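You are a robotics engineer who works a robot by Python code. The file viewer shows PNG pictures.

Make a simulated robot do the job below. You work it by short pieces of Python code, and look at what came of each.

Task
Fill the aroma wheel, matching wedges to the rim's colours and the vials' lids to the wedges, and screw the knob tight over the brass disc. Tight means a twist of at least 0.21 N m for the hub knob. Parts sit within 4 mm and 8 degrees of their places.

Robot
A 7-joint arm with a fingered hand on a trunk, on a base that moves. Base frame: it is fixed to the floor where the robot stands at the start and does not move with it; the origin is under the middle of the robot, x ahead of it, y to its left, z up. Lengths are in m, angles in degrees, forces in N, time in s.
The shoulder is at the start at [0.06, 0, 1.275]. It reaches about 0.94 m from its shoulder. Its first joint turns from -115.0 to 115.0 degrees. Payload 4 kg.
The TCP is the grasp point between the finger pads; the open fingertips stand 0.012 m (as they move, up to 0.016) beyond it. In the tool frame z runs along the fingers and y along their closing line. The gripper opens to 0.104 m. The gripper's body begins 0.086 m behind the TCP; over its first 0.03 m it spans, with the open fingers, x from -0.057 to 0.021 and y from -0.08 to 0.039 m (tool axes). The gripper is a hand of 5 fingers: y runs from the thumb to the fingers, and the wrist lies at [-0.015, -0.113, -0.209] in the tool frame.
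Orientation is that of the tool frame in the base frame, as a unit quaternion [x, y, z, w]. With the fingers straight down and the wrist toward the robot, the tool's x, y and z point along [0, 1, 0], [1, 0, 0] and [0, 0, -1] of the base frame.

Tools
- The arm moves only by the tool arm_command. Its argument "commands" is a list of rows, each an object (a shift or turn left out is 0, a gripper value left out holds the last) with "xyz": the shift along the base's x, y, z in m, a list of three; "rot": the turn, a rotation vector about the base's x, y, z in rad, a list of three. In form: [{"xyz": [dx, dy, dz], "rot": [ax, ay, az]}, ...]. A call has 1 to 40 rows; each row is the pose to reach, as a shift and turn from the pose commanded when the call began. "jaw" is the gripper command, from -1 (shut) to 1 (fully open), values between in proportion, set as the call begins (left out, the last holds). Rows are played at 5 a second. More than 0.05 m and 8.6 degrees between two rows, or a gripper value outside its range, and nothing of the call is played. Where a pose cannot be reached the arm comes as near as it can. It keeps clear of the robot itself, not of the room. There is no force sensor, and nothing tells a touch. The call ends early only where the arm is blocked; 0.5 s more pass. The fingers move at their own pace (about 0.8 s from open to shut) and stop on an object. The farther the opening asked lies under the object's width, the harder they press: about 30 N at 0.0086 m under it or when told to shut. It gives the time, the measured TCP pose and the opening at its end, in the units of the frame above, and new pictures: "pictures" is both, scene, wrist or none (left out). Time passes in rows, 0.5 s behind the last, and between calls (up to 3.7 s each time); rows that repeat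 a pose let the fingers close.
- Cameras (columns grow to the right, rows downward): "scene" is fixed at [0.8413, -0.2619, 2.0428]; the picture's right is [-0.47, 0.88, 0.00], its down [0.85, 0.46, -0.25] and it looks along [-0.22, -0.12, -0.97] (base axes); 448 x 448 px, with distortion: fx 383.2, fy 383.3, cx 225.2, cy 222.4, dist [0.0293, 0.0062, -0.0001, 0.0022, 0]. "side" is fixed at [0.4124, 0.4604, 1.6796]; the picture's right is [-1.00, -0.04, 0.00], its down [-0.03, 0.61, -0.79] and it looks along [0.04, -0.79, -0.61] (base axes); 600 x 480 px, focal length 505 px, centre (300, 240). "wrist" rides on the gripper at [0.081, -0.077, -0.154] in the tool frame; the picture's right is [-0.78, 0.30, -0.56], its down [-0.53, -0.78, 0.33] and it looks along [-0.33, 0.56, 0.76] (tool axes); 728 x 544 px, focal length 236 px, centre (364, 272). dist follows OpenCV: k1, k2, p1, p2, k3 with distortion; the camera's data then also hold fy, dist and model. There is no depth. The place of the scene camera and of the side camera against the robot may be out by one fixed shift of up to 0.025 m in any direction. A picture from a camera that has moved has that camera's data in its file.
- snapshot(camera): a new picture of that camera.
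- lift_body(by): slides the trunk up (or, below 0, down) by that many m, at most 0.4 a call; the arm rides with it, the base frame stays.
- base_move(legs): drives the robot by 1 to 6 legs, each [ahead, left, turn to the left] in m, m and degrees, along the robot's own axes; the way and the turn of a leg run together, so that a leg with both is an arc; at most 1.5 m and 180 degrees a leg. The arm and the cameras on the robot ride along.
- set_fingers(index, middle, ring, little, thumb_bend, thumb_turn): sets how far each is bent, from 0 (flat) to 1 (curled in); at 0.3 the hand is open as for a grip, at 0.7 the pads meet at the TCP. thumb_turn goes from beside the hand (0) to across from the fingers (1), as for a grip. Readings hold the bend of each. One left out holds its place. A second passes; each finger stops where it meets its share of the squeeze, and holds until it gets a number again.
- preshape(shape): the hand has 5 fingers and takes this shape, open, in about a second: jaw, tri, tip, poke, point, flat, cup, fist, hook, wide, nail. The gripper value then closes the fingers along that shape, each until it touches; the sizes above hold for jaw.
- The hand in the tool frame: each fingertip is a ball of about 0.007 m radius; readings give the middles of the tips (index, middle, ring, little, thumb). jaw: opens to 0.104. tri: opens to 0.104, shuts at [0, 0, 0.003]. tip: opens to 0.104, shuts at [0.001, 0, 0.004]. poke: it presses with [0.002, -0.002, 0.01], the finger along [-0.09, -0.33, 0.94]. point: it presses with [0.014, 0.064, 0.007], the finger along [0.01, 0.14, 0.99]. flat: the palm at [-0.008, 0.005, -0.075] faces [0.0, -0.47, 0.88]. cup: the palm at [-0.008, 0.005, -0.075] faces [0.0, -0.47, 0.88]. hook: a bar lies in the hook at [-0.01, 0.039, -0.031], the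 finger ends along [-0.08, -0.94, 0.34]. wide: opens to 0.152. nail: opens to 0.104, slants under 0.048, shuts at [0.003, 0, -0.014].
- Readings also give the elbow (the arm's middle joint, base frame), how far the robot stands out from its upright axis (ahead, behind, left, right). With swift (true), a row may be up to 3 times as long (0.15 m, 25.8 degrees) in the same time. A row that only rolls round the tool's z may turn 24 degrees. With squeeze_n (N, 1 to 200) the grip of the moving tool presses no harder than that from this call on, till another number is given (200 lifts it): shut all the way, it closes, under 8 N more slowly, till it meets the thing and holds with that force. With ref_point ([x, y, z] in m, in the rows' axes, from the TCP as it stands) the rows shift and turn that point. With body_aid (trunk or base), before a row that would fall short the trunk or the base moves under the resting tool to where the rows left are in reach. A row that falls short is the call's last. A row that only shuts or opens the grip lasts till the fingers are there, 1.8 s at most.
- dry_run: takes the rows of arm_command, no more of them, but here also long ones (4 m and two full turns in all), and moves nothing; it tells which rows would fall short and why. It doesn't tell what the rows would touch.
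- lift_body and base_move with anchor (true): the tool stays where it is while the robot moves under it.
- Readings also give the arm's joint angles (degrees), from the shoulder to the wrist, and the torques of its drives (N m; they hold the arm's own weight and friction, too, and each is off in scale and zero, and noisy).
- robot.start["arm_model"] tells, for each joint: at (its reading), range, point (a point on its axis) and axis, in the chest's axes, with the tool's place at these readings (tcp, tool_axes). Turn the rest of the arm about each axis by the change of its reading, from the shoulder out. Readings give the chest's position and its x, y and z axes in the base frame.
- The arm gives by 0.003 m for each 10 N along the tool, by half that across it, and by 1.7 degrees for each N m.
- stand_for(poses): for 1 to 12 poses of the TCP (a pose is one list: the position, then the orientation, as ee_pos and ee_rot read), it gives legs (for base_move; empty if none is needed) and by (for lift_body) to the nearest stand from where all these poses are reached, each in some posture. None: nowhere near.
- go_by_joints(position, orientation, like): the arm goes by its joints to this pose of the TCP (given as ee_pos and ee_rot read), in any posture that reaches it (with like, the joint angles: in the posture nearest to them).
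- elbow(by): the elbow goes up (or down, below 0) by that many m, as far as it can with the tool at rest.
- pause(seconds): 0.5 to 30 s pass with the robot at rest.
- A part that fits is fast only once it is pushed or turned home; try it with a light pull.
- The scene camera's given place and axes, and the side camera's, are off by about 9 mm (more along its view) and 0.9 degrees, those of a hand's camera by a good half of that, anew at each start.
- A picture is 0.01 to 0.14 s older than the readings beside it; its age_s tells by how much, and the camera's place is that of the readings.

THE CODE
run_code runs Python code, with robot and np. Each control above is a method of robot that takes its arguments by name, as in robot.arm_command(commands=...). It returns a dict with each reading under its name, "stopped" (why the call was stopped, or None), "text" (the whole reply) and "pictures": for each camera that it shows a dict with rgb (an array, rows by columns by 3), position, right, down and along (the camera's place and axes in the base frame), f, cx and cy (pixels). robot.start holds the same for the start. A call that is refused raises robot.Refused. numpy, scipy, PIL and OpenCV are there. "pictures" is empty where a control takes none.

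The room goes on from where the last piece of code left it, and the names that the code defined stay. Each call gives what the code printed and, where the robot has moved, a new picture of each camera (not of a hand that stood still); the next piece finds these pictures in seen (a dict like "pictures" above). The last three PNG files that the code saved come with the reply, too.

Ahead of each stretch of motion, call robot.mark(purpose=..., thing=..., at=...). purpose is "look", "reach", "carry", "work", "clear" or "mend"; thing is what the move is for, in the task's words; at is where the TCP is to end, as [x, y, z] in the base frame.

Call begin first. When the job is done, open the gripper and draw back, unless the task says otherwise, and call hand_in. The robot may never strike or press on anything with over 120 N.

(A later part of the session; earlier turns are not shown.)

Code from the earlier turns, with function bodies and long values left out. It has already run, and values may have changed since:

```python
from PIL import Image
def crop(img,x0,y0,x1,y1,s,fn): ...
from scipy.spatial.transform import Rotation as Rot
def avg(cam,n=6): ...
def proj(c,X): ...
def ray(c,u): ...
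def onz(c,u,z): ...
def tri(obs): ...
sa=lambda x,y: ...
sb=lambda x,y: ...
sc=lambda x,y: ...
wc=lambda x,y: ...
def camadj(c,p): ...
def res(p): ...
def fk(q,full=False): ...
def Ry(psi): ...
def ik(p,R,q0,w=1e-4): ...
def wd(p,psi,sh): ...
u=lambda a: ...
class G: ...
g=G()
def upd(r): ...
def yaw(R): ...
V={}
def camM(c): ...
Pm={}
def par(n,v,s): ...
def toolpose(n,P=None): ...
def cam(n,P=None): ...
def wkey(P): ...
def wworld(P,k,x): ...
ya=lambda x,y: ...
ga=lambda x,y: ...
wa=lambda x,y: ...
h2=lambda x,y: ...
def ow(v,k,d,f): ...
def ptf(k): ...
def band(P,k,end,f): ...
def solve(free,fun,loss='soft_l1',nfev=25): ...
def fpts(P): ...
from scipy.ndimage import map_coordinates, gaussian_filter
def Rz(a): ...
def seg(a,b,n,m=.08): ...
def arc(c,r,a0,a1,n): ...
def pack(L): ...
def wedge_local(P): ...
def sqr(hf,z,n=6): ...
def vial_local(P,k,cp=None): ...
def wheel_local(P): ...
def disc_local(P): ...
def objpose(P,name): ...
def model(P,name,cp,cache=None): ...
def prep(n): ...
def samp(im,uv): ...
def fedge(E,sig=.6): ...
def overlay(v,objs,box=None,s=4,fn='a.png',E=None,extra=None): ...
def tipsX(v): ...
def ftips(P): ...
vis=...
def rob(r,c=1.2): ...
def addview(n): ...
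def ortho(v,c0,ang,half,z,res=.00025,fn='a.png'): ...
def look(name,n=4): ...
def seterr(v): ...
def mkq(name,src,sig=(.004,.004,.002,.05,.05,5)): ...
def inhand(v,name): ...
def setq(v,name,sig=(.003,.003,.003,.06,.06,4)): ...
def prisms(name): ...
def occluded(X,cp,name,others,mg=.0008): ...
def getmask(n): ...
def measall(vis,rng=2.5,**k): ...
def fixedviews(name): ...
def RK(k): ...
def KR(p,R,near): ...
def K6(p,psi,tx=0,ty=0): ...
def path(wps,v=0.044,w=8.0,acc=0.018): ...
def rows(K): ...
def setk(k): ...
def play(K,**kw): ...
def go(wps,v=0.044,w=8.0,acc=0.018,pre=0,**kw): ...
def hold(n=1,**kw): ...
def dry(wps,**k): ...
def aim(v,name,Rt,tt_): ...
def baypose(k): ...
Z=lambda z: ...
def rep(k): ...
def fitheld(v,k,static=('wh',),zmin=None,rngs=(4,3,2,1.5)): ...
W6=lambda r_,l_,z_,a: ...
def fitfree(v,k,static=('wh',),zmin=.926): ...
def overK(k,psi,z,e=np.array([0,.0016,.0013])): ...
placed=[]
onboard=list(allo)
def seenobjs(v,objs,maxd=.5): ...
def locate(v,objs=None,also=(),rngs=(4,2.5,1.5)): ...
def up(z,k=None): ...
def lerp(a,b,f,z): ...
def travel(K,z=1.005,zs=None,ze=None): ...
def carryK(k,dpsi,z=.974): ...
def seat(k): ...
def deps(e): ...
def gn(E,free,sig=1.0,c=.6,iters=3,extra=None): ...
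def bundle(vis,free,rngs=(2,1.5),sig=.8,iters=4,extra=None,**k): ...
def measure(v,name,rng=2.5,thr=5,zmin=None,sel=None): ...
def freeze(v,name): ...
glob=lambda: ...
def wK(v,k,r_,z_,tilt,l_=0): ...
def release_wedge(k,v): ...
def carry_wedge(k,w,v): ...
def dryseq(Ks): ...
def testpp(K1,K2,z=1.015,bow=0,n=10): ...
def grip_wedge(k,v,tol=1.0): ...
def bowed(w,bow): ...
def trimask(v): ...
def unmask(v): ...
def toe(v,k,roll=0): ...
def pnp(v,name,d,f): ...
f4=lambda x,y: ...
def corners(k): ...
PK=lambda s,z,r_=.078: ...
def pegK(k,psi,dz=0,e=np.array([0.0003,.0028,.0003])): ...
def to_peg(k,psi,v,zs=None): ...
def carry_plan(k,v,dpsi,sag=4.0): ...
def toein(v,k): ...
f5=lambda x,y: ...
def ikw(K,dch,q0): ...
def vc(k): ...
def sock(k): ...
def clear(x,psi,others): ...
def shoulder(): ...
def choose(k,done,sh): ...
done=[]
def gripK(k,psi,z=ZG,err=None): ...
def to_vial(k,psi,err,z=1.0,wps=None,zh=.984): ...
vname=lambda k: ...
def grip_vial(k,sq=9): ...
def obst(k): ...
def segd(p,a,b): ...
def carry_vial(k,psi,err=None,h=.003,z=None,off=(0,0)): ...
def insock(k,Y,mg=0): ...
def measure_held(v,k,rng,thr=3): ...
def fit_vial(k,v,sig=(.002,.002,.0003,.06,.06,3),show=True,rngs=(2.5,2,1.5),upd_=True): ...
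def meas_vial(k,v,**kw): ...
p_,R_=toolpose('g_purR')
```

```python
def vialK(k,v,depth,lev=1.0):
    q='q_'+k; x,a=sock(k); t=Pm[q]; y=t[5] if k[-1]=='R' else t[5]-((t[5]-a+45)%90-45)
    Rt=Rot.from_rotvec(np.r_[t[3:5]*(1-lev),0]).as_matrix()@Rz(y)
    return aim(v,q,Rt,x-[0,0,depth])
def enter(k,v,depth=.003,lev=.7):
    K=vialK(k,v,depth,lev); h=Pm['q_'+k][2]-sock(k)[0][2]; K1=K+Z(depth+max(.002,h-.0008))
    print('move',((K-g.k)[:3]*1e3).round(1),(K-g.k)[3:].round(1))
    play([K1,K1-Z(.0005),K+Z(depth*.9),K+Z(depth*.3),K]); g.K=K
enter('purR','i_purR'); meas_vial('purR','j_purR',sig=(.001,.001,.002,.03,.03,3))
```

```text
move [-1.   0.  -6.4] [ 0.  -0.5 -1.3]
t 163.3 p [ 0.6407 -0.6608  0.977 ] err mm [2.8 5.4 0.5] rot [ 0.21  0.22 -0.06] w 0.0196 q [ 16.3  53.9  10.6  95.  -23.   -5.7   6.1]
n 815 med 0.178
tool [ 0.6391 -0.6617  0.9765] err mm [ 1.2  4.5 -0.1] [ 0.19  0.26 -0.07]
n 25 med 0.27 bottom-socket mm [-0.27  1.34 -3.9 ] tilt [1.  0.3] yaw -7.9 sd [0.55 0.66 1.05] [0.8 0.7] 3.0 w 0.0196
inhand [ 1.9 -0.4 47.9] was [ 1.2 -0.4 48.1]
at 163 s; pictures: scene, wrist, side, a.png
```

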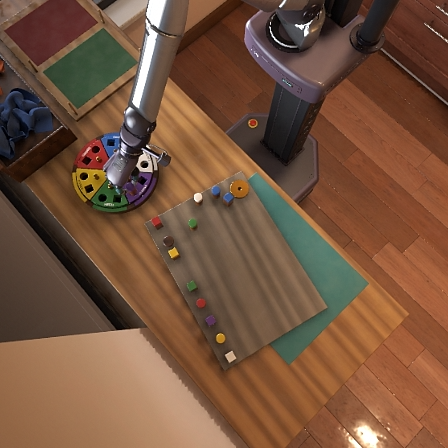

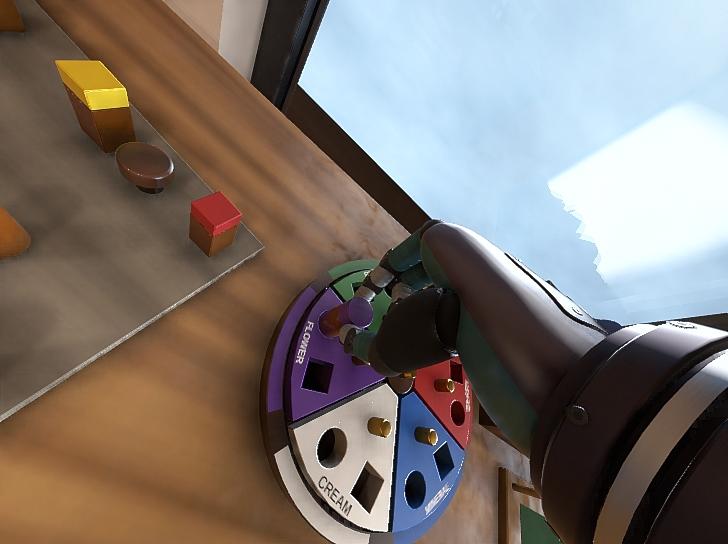

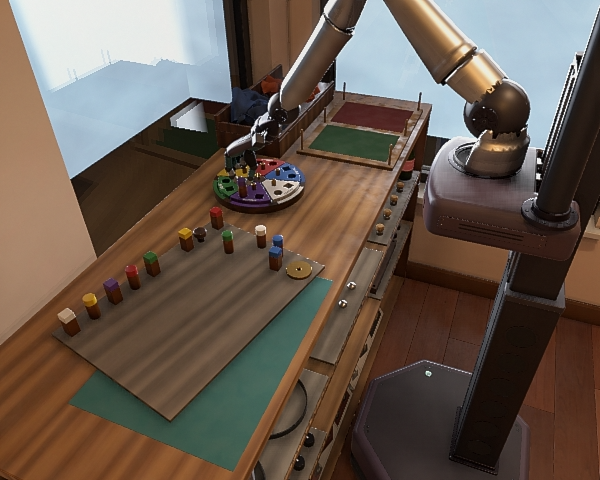

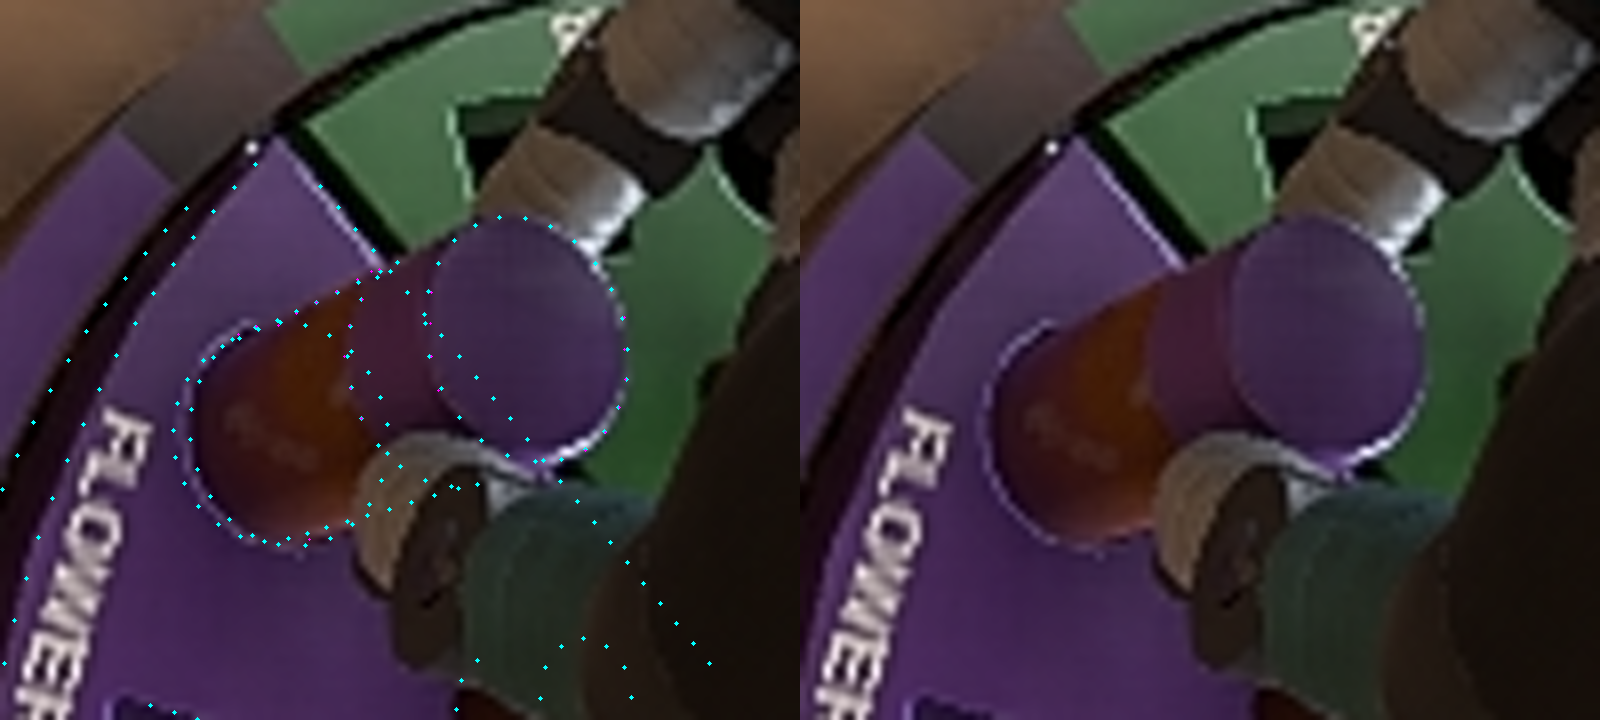

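```python
def finish(k,dxy=(0,0),rest=None):
    q='q_'+k; bottom=g.cp[2]+g.err[2]-g.ht[2]; dz=bottom-(Pm['zf'][0]+.0004) if rest is None else rest
    K=g.k-Z(dz)+np.r_[dxy,0,0,0,0]; go([K],v=.008,acc=.006)
    robot.mark(purpose='clear',thing=vname(k),at=[float(c) for c in K[:3]+[0,0,.03]])
    hold(1,jaw=-.37); x,a=sock(k); par('P_'+k,[x[0],x[1],a if k[-1]!='R' else 0],[.0007,.0007,2]); done.append(k)
finish('purR',(0,-.0004)); placed.append('P_purR')
print(choose('redsq',done,shoulder()))
if to_vial('redsq',-32,np.array([.0017,.0043,.0008])): overlay('h_redsq',vis['h_redsq'],(180,200,520,500),3,'a.png',g.E,tipsX('h_redsq'))
```

```text
t 164.4 p [ 0.6406 -0.6627  0.9626] err mm [2.7 3.9 1.1] rot [ 0.14  0.31 -0.06] w 0.0196 q [ 15.9  55.9   9.8  94.3 -22.9  -7.    5.9]
t 165.8 p [ 0.6406 -0.6626  0.9627] err mm [2.7 4.  1.2] rot [ 0.14  0.31 -0.06] w 0.0337 q [ 15.9  55.8   9.8  94.3 -22.9  -7.    5.9]
[(np.float64(-32.07529715474149), -21, np.float64(60.3), np.float64(0.494)), (np.float64(-6.250772089837824), 32, np.float64(158.5), np.float64(0.576))]
every row is in reach

t 167.7 p [ 0.6906 -0.5465  0.9859] err mm [2.2 6.2 2.7] rot [ 0.14  0.21 -0.  ] w 0.0337 q [-27.8  56.2 -23.5  91.6   5.9   2.4  27.3]
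n 609 med 0.18
tool [ 0.6891 -0.5473  0.9848] err mm [0.8 5.4 1.6] [-0.01  0.29 -0.03]
dv [ 0.216  -0.1553 -0.8427]
vial [  0.6908  -0.549  -31.2074]
at 168 s; pictures: scene, wrist, side, a.png
```

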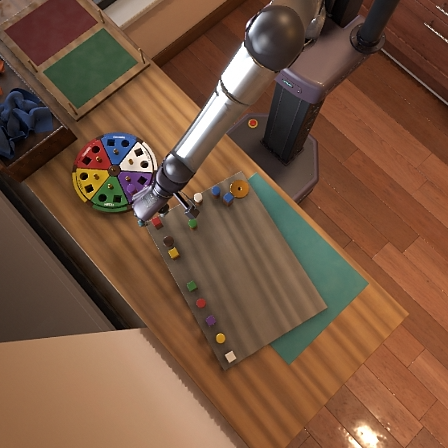

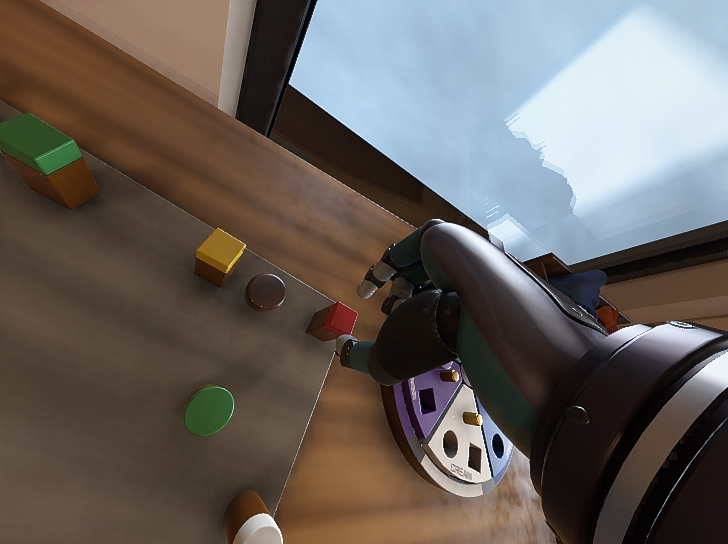

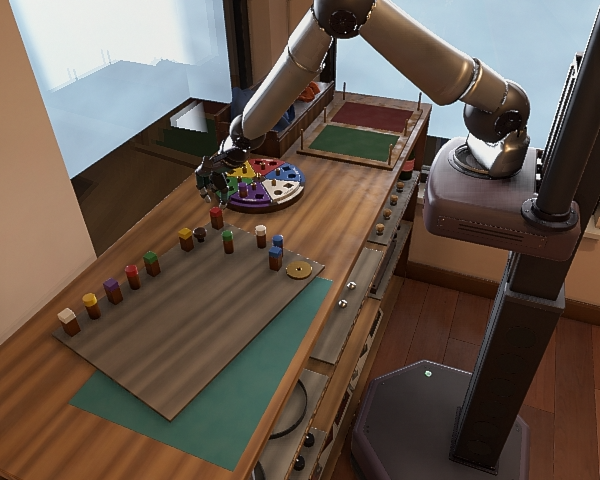

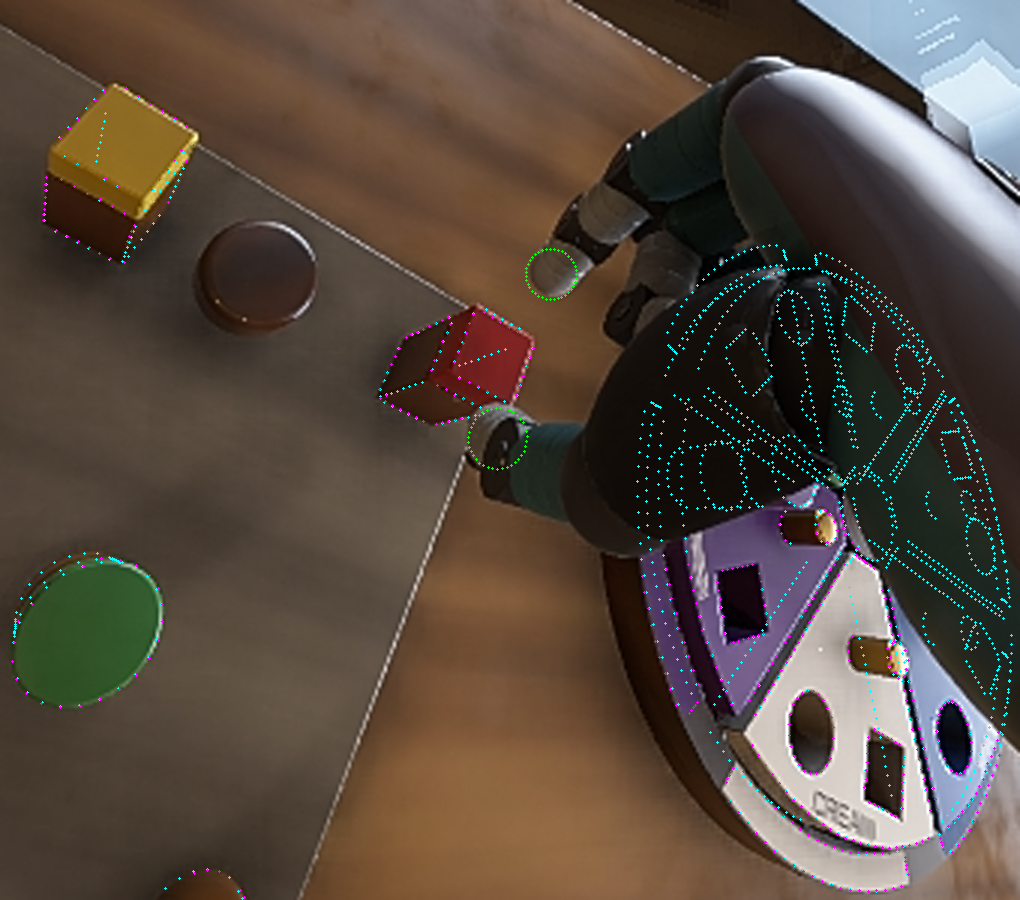

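```python
def grip_vial(k,sq=9,psi=None):
    psi=g.k[3] if psi is None else psi
    if k[-1]!='R': psi=psi+((Pm['p_'+k][2]-psi+45)%90-45)
    K=gripK(k,psi); m=up(g.k[2]-.010,K)
    P=path([m,K],v=.02,acc=.012); play(P); r=hold(1,jaw=-1,squeeze_n=sq); assert .014<r['gripper_width']<.025,r['gripper_width']
    v='g_'+k; look(v); q='q_'+k; mkq(q,'p_'+k,(.002,.002,.0003,.03,.03,3))
    L=seenobjs(v,[o for o in onboard if o!='p_'+k]+placed+['wh']); bundle({v:L+[q]},['v_'+v,q],(3,2,1.5)); seterr(v); inhand(v,q)
    print('q',Pm[q],'inhand',(g.ht*1e3).round(1),'tips',(V[v]['tips'][[0,4]]*1e3).round(1))
    overlay(v,[q],(290,240,430,380),7,'b.png',g.E,tipsX(v))
    return np.abs(Pm[q][3:5]).max()<.08 and np.abs(g.ht[:2]).max()<.003
def meas_vial(k,v,**kw):
    q='q_'+k; look(v); L=seenobjs(v,placed+['wh']+onboard); V[v]['occ']=[q]; setq(v,q)
    bundle({v:L},['v_'+v],(3,2,1.5)); seterr(v); V[v]['occ']=[o for o in L if o[0] in 'Pp']; fit_vial(k,v,**kw)
if grip_vial('redsq'):
    psi=choose('redsq',done,shoulder())[1][0]
    if carry_vial('redsq',psi,np.array([.0015,.0045,.001])): meas_vial('redsq','i_redsq')
```

```text
t 168.8 p [ 0.6909 -0.5501  0.9561] err mm [1.9 4.2 0.2] rot [-0.07  0.36 -0.38] w 0.0337 q [-26.5  60.1 -22.3  90.    6.   -0.1  27.2]
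t 170.5 p [ 0.6907 -0.5502  0.9559] err mm [1.7 4.1 0. ] rot [-0.01  0.26 -0.23] w 0.0193 q [-26.5  60.1 -22.4  90.    6.   -0.1  27.2]
n 486 med 0.19
tool [ 0.6903 -0.5505  0.956 ] err mm [1.3 3.8 0.1] [-0.05  0.39 -0.36]
q [  0.6902  -0.5496   0.9092  -0.0128   0.0201 -30.596 ] inhand [ 0.9 -0.4 46.8] tips [[  0.   15.6   3.9]
 [ -0.3 -16.7   3.4]]
near 0.022144449622908294 z 1.028
every row is in reach

t 174.3 p [ 0.6203 -0.8385  0.9824] err mm [1.3 5.  1.2] rot [ 0.25  0.07 -0.4 ] w 0.019 q [ 49.1  71.2  41.   69.9 -25.7  21.2 -32.1]
n 965 med 0.157
tool [ 0.6203 -0.8387  0.9815] err mm [1.3 4.7 0.2] [ 0.13 -0.06 -0.31]
n 42 med 0.14 bottom-socket mm [-0.09  0.98  2.2 ] tilt [-0.2  0.3] yaw 1.2 sd [0.23 0.36 0.29] [0.5 0.4] 0.7 w 0.019
inhand [ 1.6 -0.4 46.8] was [ 0.9 -0.4 46.8]
at 174 s; pictures: scene, wrist, side, b.png, a.png
```

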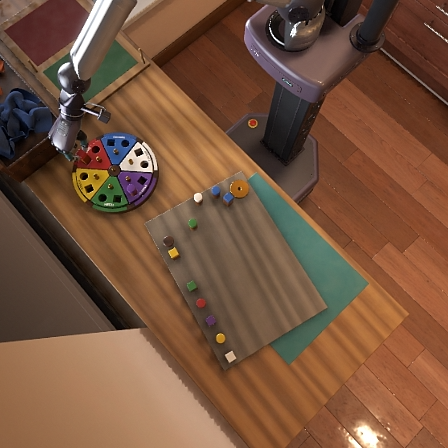

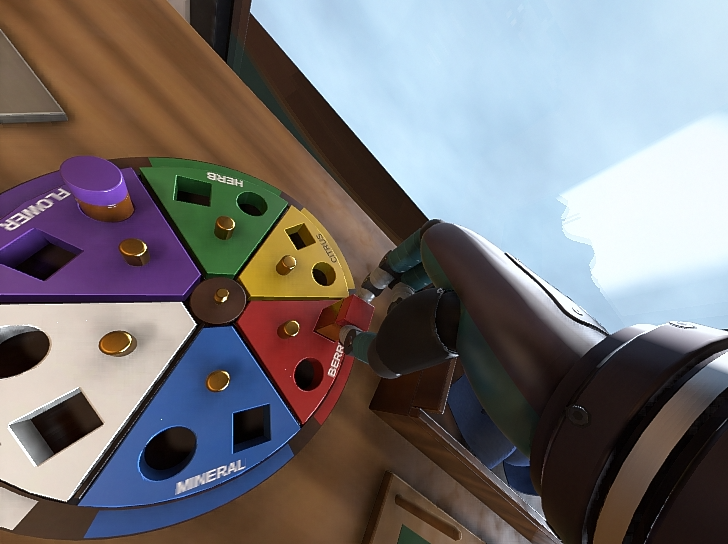

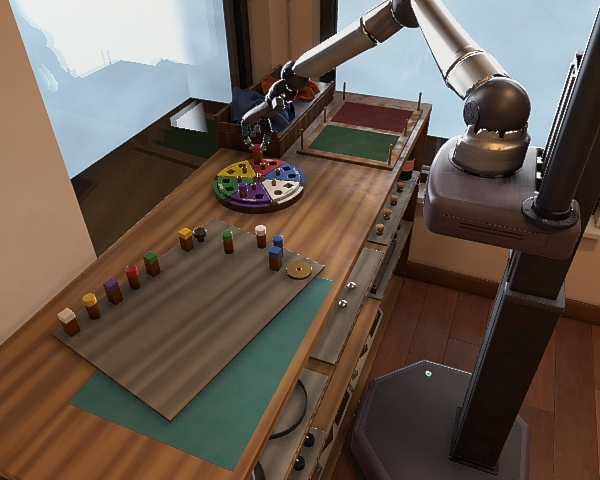

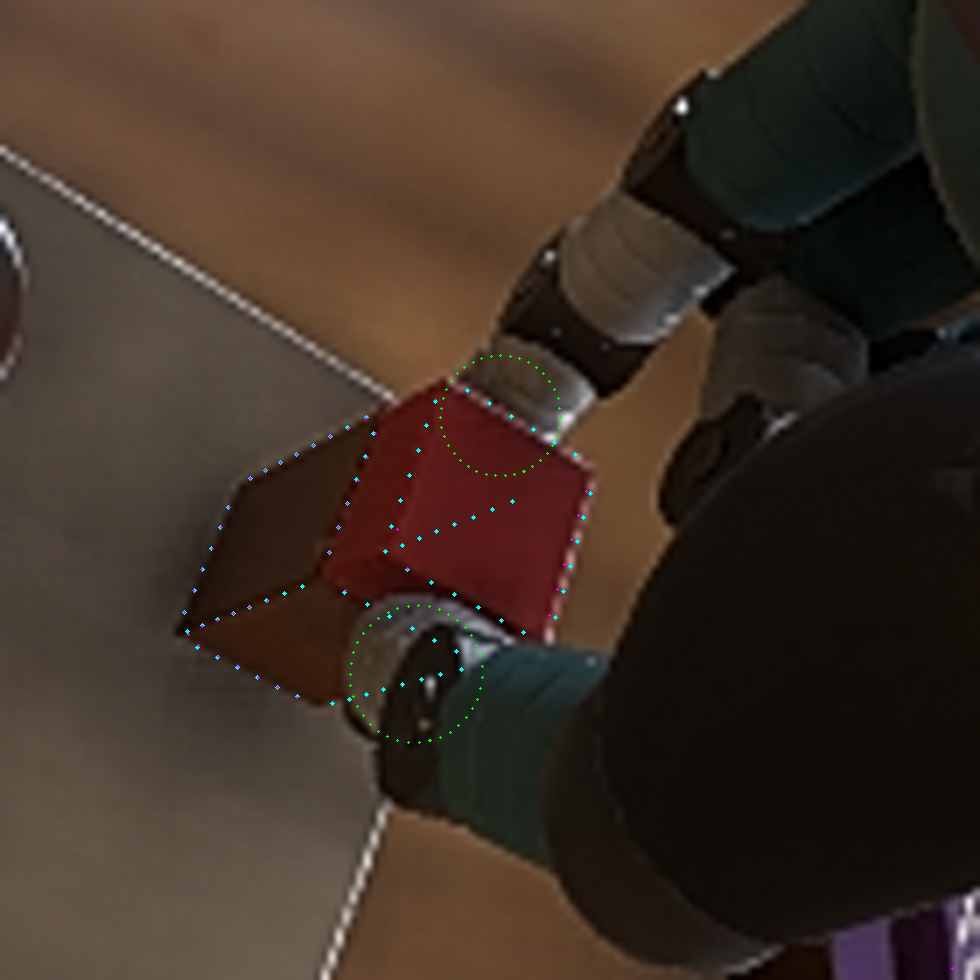

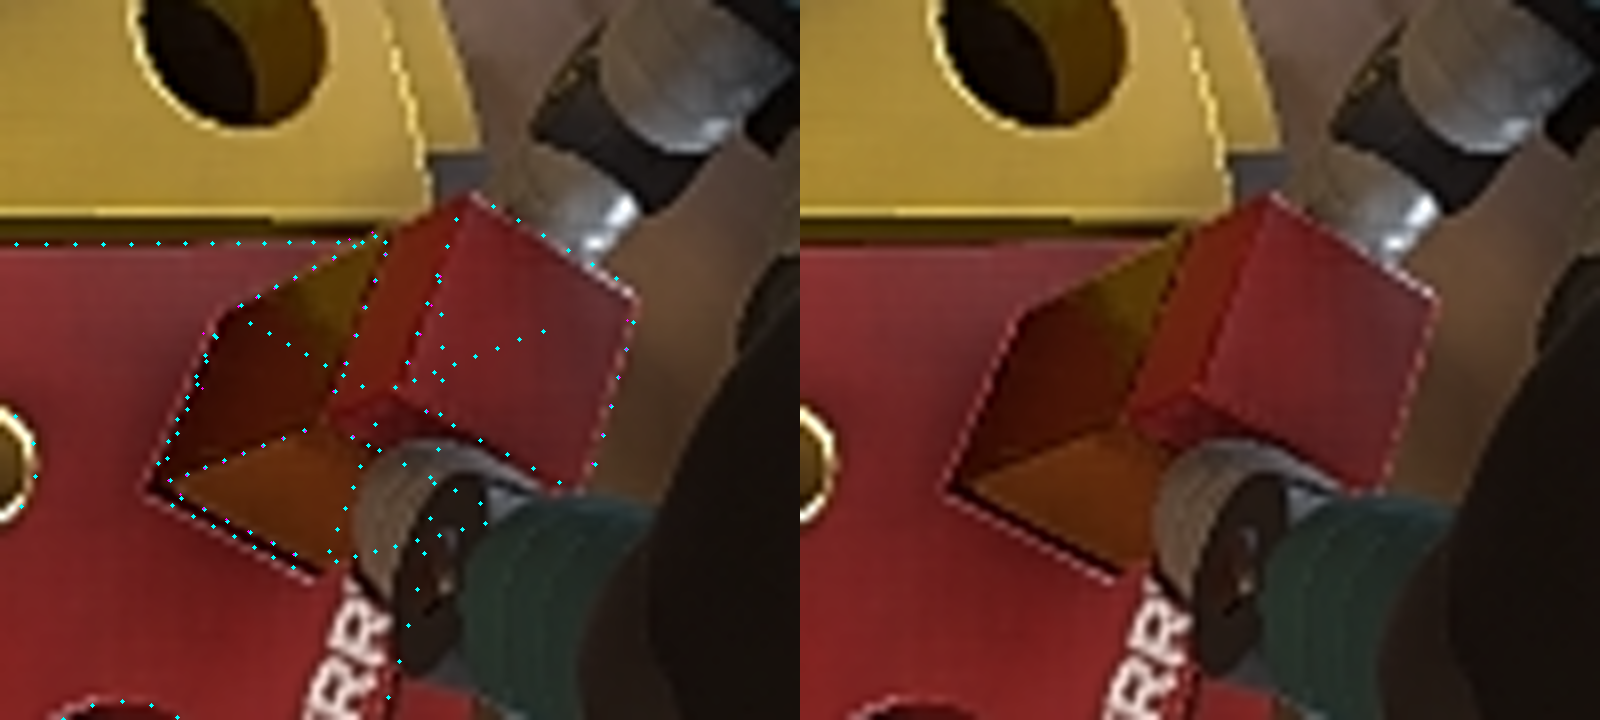

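```python
enter('redsq','i_redsq'); meas_vial('redsq','j_redsq',sig=(.001,.001,.002,.03,.03,3))
```

```text
move [-0.1 -1.1 -5.2] [-1.2  0.1 -0.2]
t 175.6 p [ 0.6205 -0.8388  0.9783] err mm [1.6 5.8 2.3] rot [ 0.14  0.3  -0.05] w 0.019 q [ 48.5  71.2  40.   69.9 -25.5  20.3 -31. ]
n 946 med 0.155
tool [ 0.6202 -0.8391  0.9772] err mm [1.3 5.4 1.1] [ 0.07  0.23 -0.07]
n 34 med 0.16 bottom-socket mm [-0.37  0.78 -2.41] tilt [0.3 0.7] yaw 0.3 sd [0.6  0.61 1.03] [0.7 0.7] 0.8 w 0.019
inhand [ 1.7 -0.6 47.1] was [ 1.6 -0.4 46.8]
at 176 s; pictures: scene, wrist, side, a.png
```

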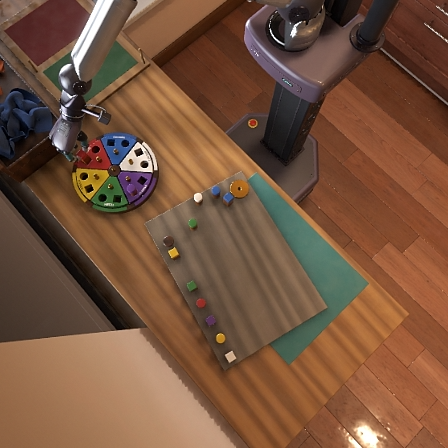

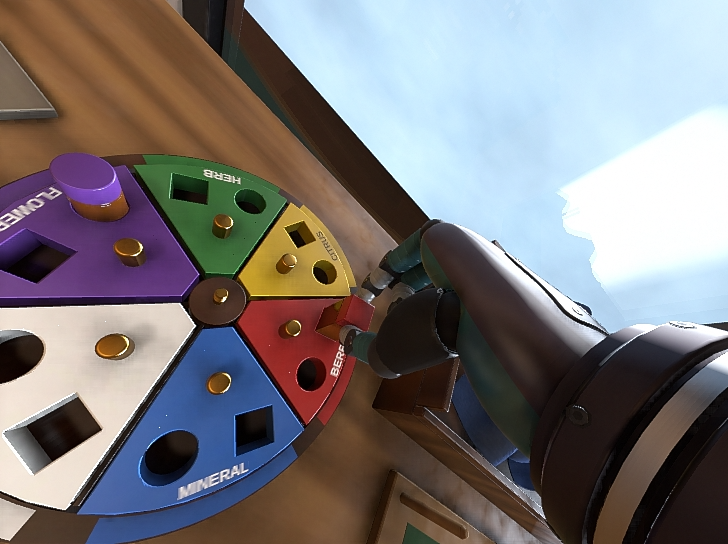

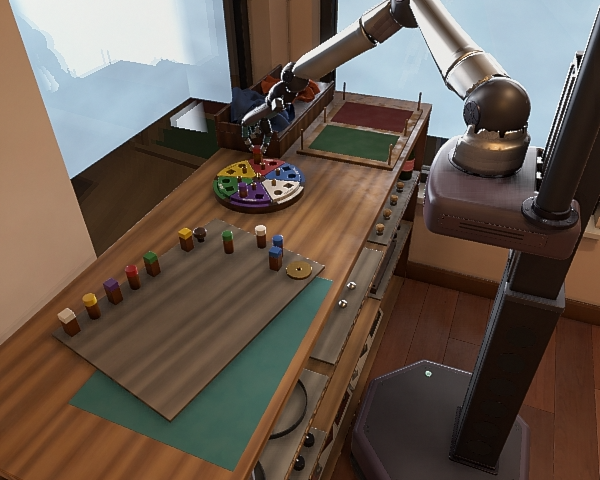

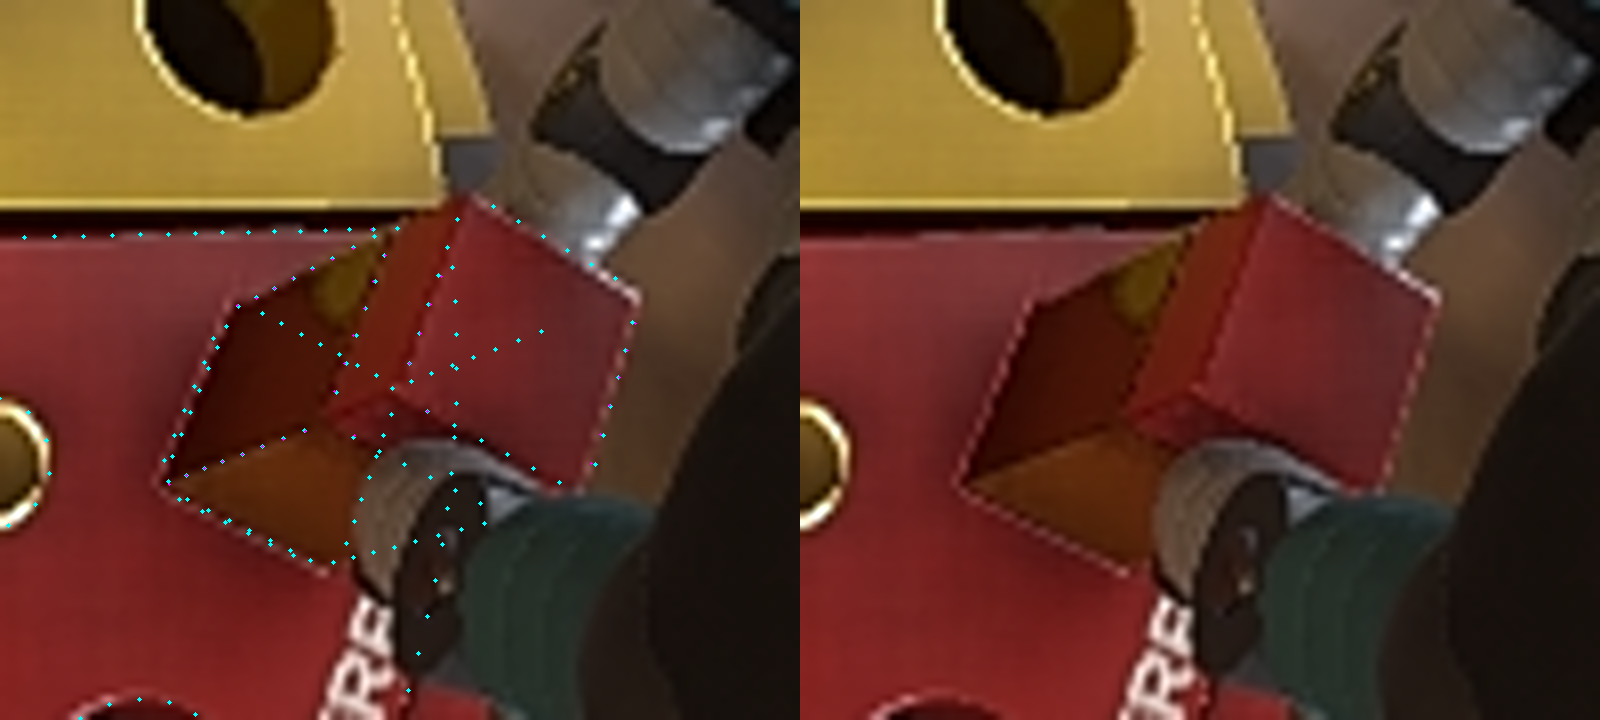

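```python
def finish(k,rest=None):
    q='q_'+k; x,a=sock(k); dxy=np.clip(-(Pm[q][:2]-x[:2])*.6,-.0007,.0007); bottom=g.cp[2]+g.err[2]-g.ht[2]; dz=bottom-(Pm['zf'][0]+.0003) if rest is None else rest
    K=g.k-Z(dz)+np.r_[dxy,0,0,0,0]; go([K],v=.008,acc=.006)
    robot.mark(purpose='clear',thing=vname(k),at=[float(c) for c in K[:3]+[0,0,.03]])
    hold(1,jaw=-.37); par('P_'+k,[x[0],x[1],a if k[-1]!='R' else 0],[.0007,.0007,2]); done.append(k); placed.append('P_'+k)
E0=np.array([.0014,.0044,.0008])
def fetch(k,psis=None):
    c=choose(k,done,shoulder()); print(k,c); psis=psis or (c[0][0],c[1][0])
    if to_vial(k,psis[0],E0) and grip_vial(k) and carry_vial(k,psis[1],E0): meas_vial(k,'i_'+k)
finish('redsq'); fetch('grnR')
```

```text
t 176.9 p [ 0.6228 -0.8412  0.9596] err mm [3.7 3.8 0.2] rot [ 0.14  0.3  -0.21] w 0.0189 q [ 48.1  73.4  39.6  68.8 -25.8  19.3 -31.6]
t 178.4 p [ 0.6229 -0.8411  0.9596] err mm [3.8 3.9 0.2] rot [ 0.14  0.3  -0.21] w 0.0345 q [ 48.1  73.3  39.6  68.8 -25.8  19.3 -31.6]
grnR [(np.float64(-6.0), -4, np.float64(31.8), np.float64(0.438)), (np.float64(-18.0), 9, np.float64(48.2), np.float64(0.562))]
every row is in reach

t 182.2 p [ 0.6455 -0.4523  0.9839] err mm [0.9 6.1 0.7] rot [ 0.02  0.32 -0.32] w 0.0348 q [-18.1  48.7  -2.7 103.9   3.5  -9.3   0.7]
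n 932 med 0.232
tool [ 0.6447 -0.4529  0.9841] err mm [0.2 5.5 0.9] [-0.    0.38 -0.19]
dv [-0.3811  0.0485  1.0825]
vial [ 0.6469 -0.4536 -0.    ]
t 183.3 p [ 0.6469 -0.4528  0.9577] err mm [1.  6.7 1.1] rot [ 0.02  0.32 -0.32] w 0.0348 q [-17.6  52.9  -2.3 102.5   3.3 -12.1   0.7]
t 184.5 p [ 0.647  -0.4527  0.9575] err mm [1.1 6.8 0.9] rot [ 0.02  0.32 -0.24] w 0.0207 q [-17.7  53.   -2.3 102.4   3.4 -12.    0.7]
n 670 med 0.216
tool [ 0.646  -0.4537  0.9568] err mm [0.1 5.8 0.3] [-0.05  0.31 -0.16]
q [ 0.6463 -0.4532  0.9093 -0.0086 -0.0249 -0.0021] inhand [ 0.6  0.4 47.6] tips [[  1.5  14.9   4.4]
 [ -0.1 -18.8   2.8]]
near 0.04198932609544339 z 1.014
every row is in reach

t 187.8 p [ 0.6994 -0.7331  0.9844] err mm [2.4 4.4 2.1] rot [ 0.05  0.32 -0.07] w 0.02 q [ 19.3  62.   13.2  74.4  -8.    8.7 -10. ]
n 717 med 0.136
tool [ 0.6971 -0.7332  0.9827] err mm [0.  4.2 0.4] [ 0.09  0.19 -0.11]
n 35 med 0.3 bottom-socket mm [-1.59  0.1   2.63] tilt [ 0.2 -1.4] yaw -35.7 sd [0.31 0.29 0.29] [0.4 0.6] 3.0 w 0.02
inhand [ 0.8  0.3 47.6] was [ 0.6  0.4 47.6]
at 188 s; pictures: scene, wrist, side, b.png, a.png
```

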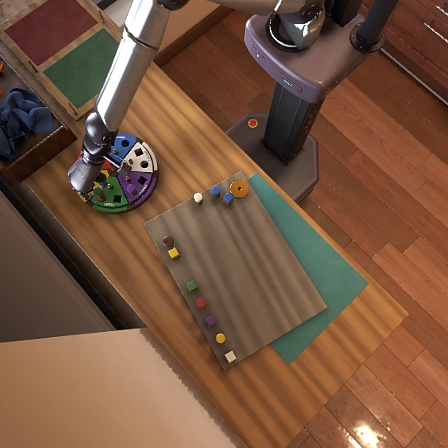

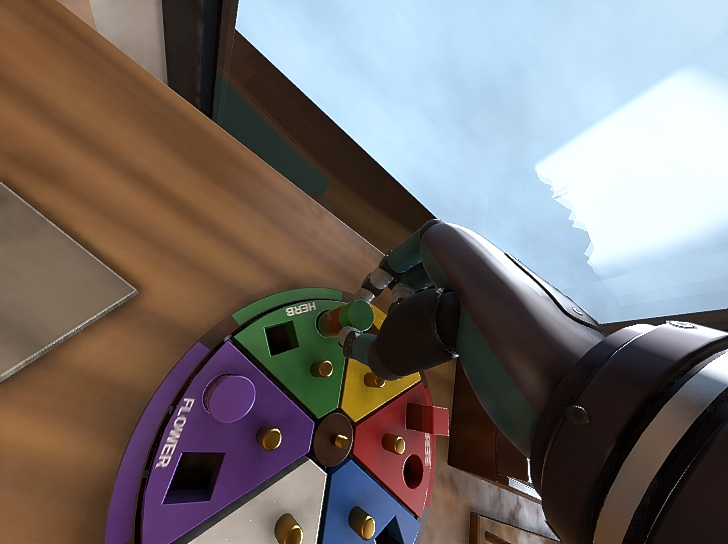

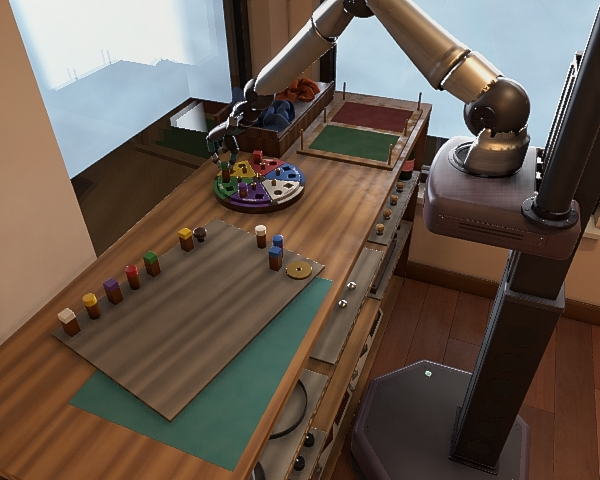

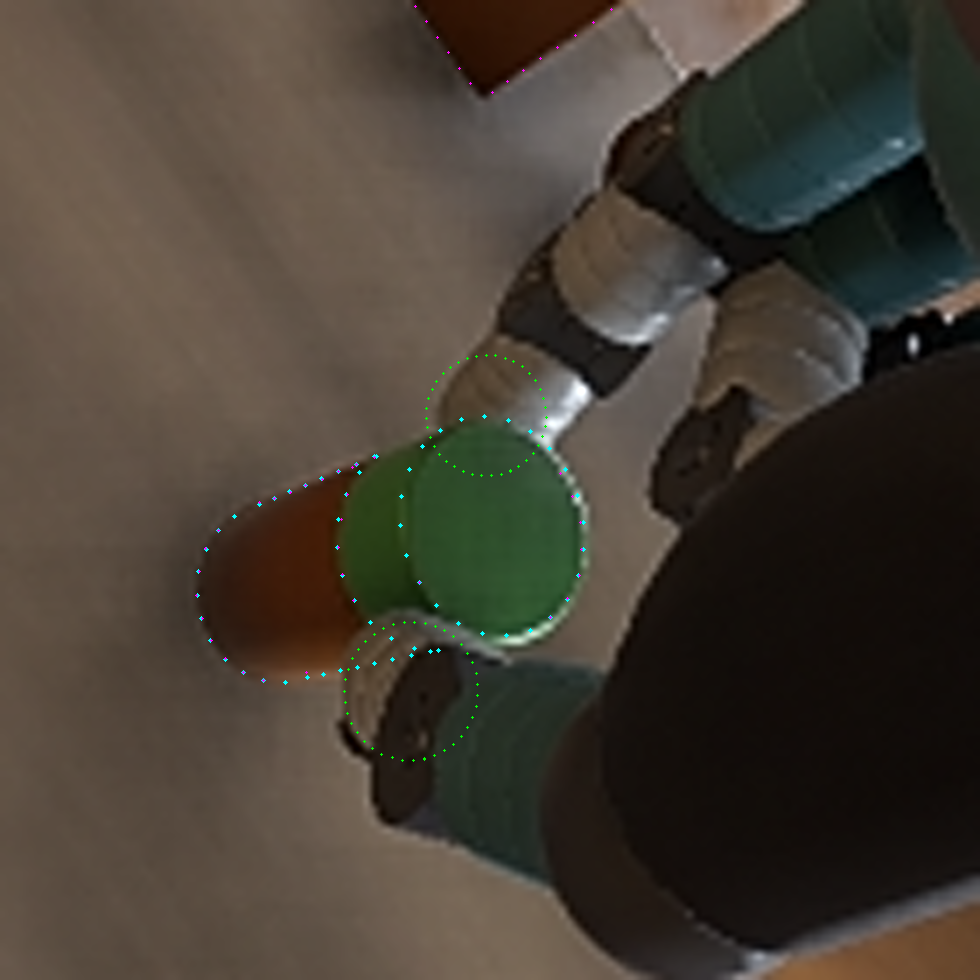

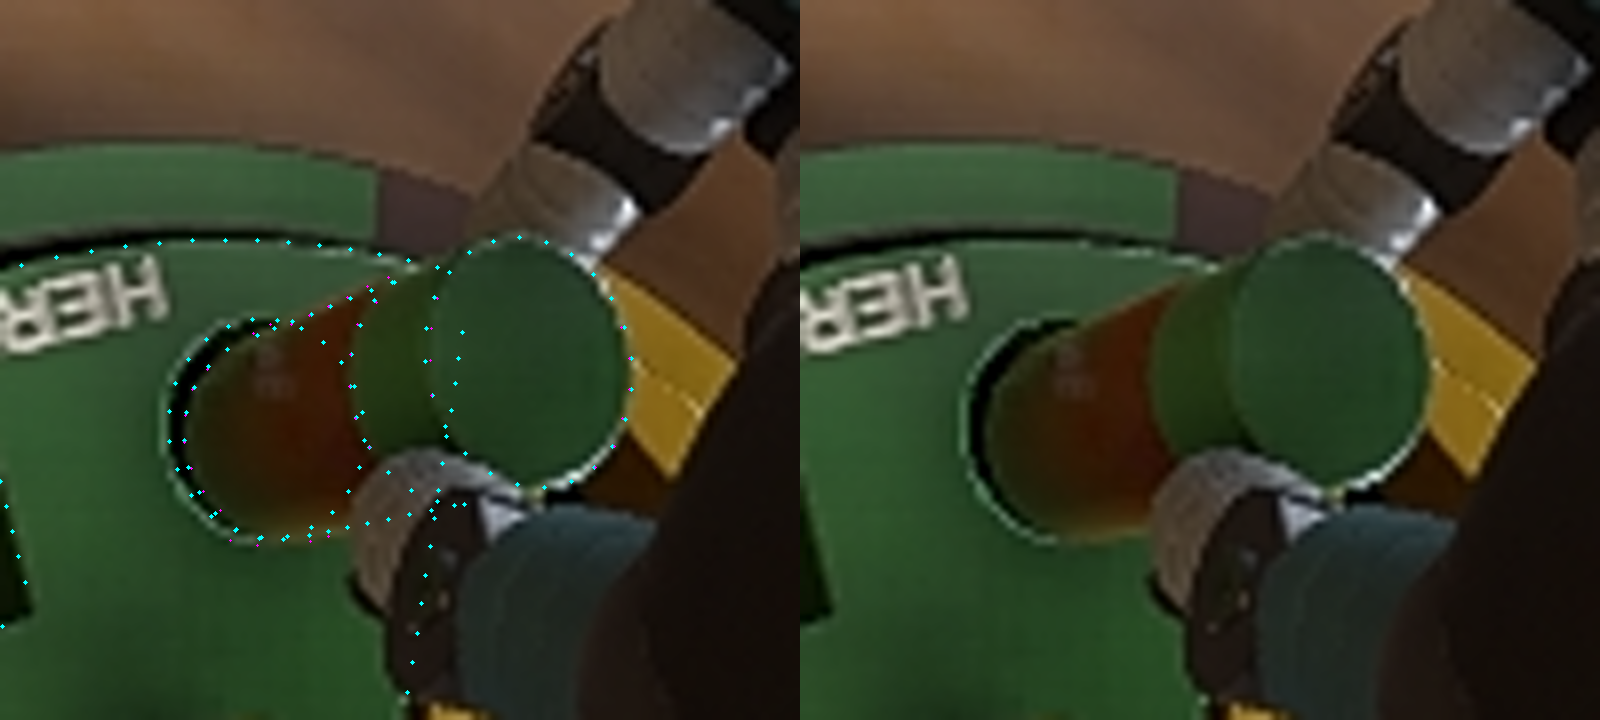

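```python
def lidpx(k,v):
    R,t=objpose(Pm,'q_'+k); return proj(cam(v),np.array([t+R[:,2]*Pm['vh'][0],t+R[:,2]*.02]))
def insert(k):
    a=lidpx(k,'i_'+k); w0=g.r['gripper_width']; enter(k,'i_'+k); meas_vial(k,'j_'+k,sig=(.001,.001,.002,.03,.03,3)); b=lidpx(k,'j_'+k)
    d=np.linalg.norm(a-b,axis=1); dep=sock(k)[0][2]-(g.cp[2]+g.err[2]-g.ht[2]); print('lid shift px',d.round(2),'depth',round(dep*1e3,1))
    import shutil; shutil.copy('a.png','c.png')
    if d[0]<.7 and d[1]<1.2 and dep>.0015 and abs(g.r['gripper_width']-w0)<.001: finish(k); return True
    return False
if insert('grnR'): fetch('yelsq')
```

```text
move [ 2.4  0.  -5.6] [ 0.  -0.1  1. ]
t 189.4 p [ 0.7001 -0.7325  0.9779] err mm [0.7 4.9 1.3] rot [-0.18  0.08  0.02] w 0.02 q [17.9 62.7 11.8 73.2 -7.9  9.4 -9.4]
n 718 med 0.151
tool [ 0.6995 -0.7324  0.9774] err mm [0.1 5.1 0.8] [-0.17  0.05 -0.08]
n 26 med 0.22 bottom-socket mm [ 0.02  1.18 -2.7 ] tilt [ 0.5 -0.6] yaw -35.7 sd [0.44 0.69 1.01] [0.8 0.6] 3.0 w 0.02
inhand [ 1.2  0.  47.6] was [ 0.8  0.3 47.6]
lid shift px [0.26 0.34] depth 2.7
t 190.5 p [ 0.6998 -0.732   0.9616] err mm [0.4 6.1 1.4] rot [-0.18  0.08  0.02] w 0.02 q [17.9 64.9 11.7 72.3 -8.1  8.2 -9.6]
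t 192.0 p [ 0.6998 -0.7318  0.9616] err mm [0.4 6.3 1.4] rot [-0.18  0.08  0.02] w 0.0331 q [17.9 64.9 11.7 72.4 -8.1  8.2 -9.6]
yelsq [(np.float64(-32.5060515478354), -30, np.float64(86.8), np.float64(0.546)), (np.float64(-36.77931525217875), -6, np.float64(23.4), np.float64(0.574))]
every row is in reach

t 195.2 p [ 0.7461 -0.4597  0.986 ] err mm [1.  3.9 2.8] rot [ 0.09  0.31 -0.11] w 0.0331 q [-41.2  64.2 -32.1  78.9  12.   13.5  35.8]
n 458 med 0.195
tool [ 0.7457 -0.4594  0.984 ] err mm [0.6 4.3 0.8] [ 0.14  0.12 -0.08]
dv [ 0.021  -0.0714  0.1833]
vial [  0.7476  -0.4597 -31.2592]
t 196.2 p [ 0.7465 -0.4589  0.9584] err mm [0.5 5.1 1.7] rot [ 0.14  0.21 -0.33] w 0.0331 q [-40.2  67.1 -30.9  77.7  12.2  11.2  35.6]
t 197.6 p [ 0.7463 -0.4592  0.9581] err mm [0.3 4.8 1.4] rot [ 0.14  0.21 -0.33] w 0.0161 q [-40.2  67.2 -30.9  77.7  12.2  11.1  35.6]
n 301 med 0.268
tool [ 0.7463 -0.4593  0.958 ] err mm [0.2 4.7 1.4] [ 0.1   0.16 -0.26]
q [  0.7464  -0.4592   0.9093  -0.0037  -0.0136 -30.5493] inhand [ 0.1  0.2 48.7] tips [[  0.1  13.5   4.1]
 [  0.3 -17.6   2.3]]
near 0.0015214461289718162 z 1.028
every row is in reach

t 201.2 p [ 0.6933 -0.7844  0.9829] err mm [ 2.   3.1 -0.5] rot [-0.15  0.31  0.01] w 0.0162 q [ 8.1 63.1 -7.1 70.6  4.5  9.8  4.6]
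n 733 med 0.152
tool [ 0.6918 -0.7839  0.9826] err mm [ 0.5  3.6 -0.8] [-0.2   0.27 -0.18]
n 42 med 0.25 bottom-socket mm [-2.05  0.42  1.36] tilt [0.4 0.9] yaw 0.8 sd [0.25 0.33 0.3 ] [0.5 0.6] 0.8 w 0.0162
inhand [ 0.7 -1.3 48.7] was [ 0.1  0.2 48.7]
at 201 s; pictures: scene, wrist, side, c.png, b.png, a.png
```

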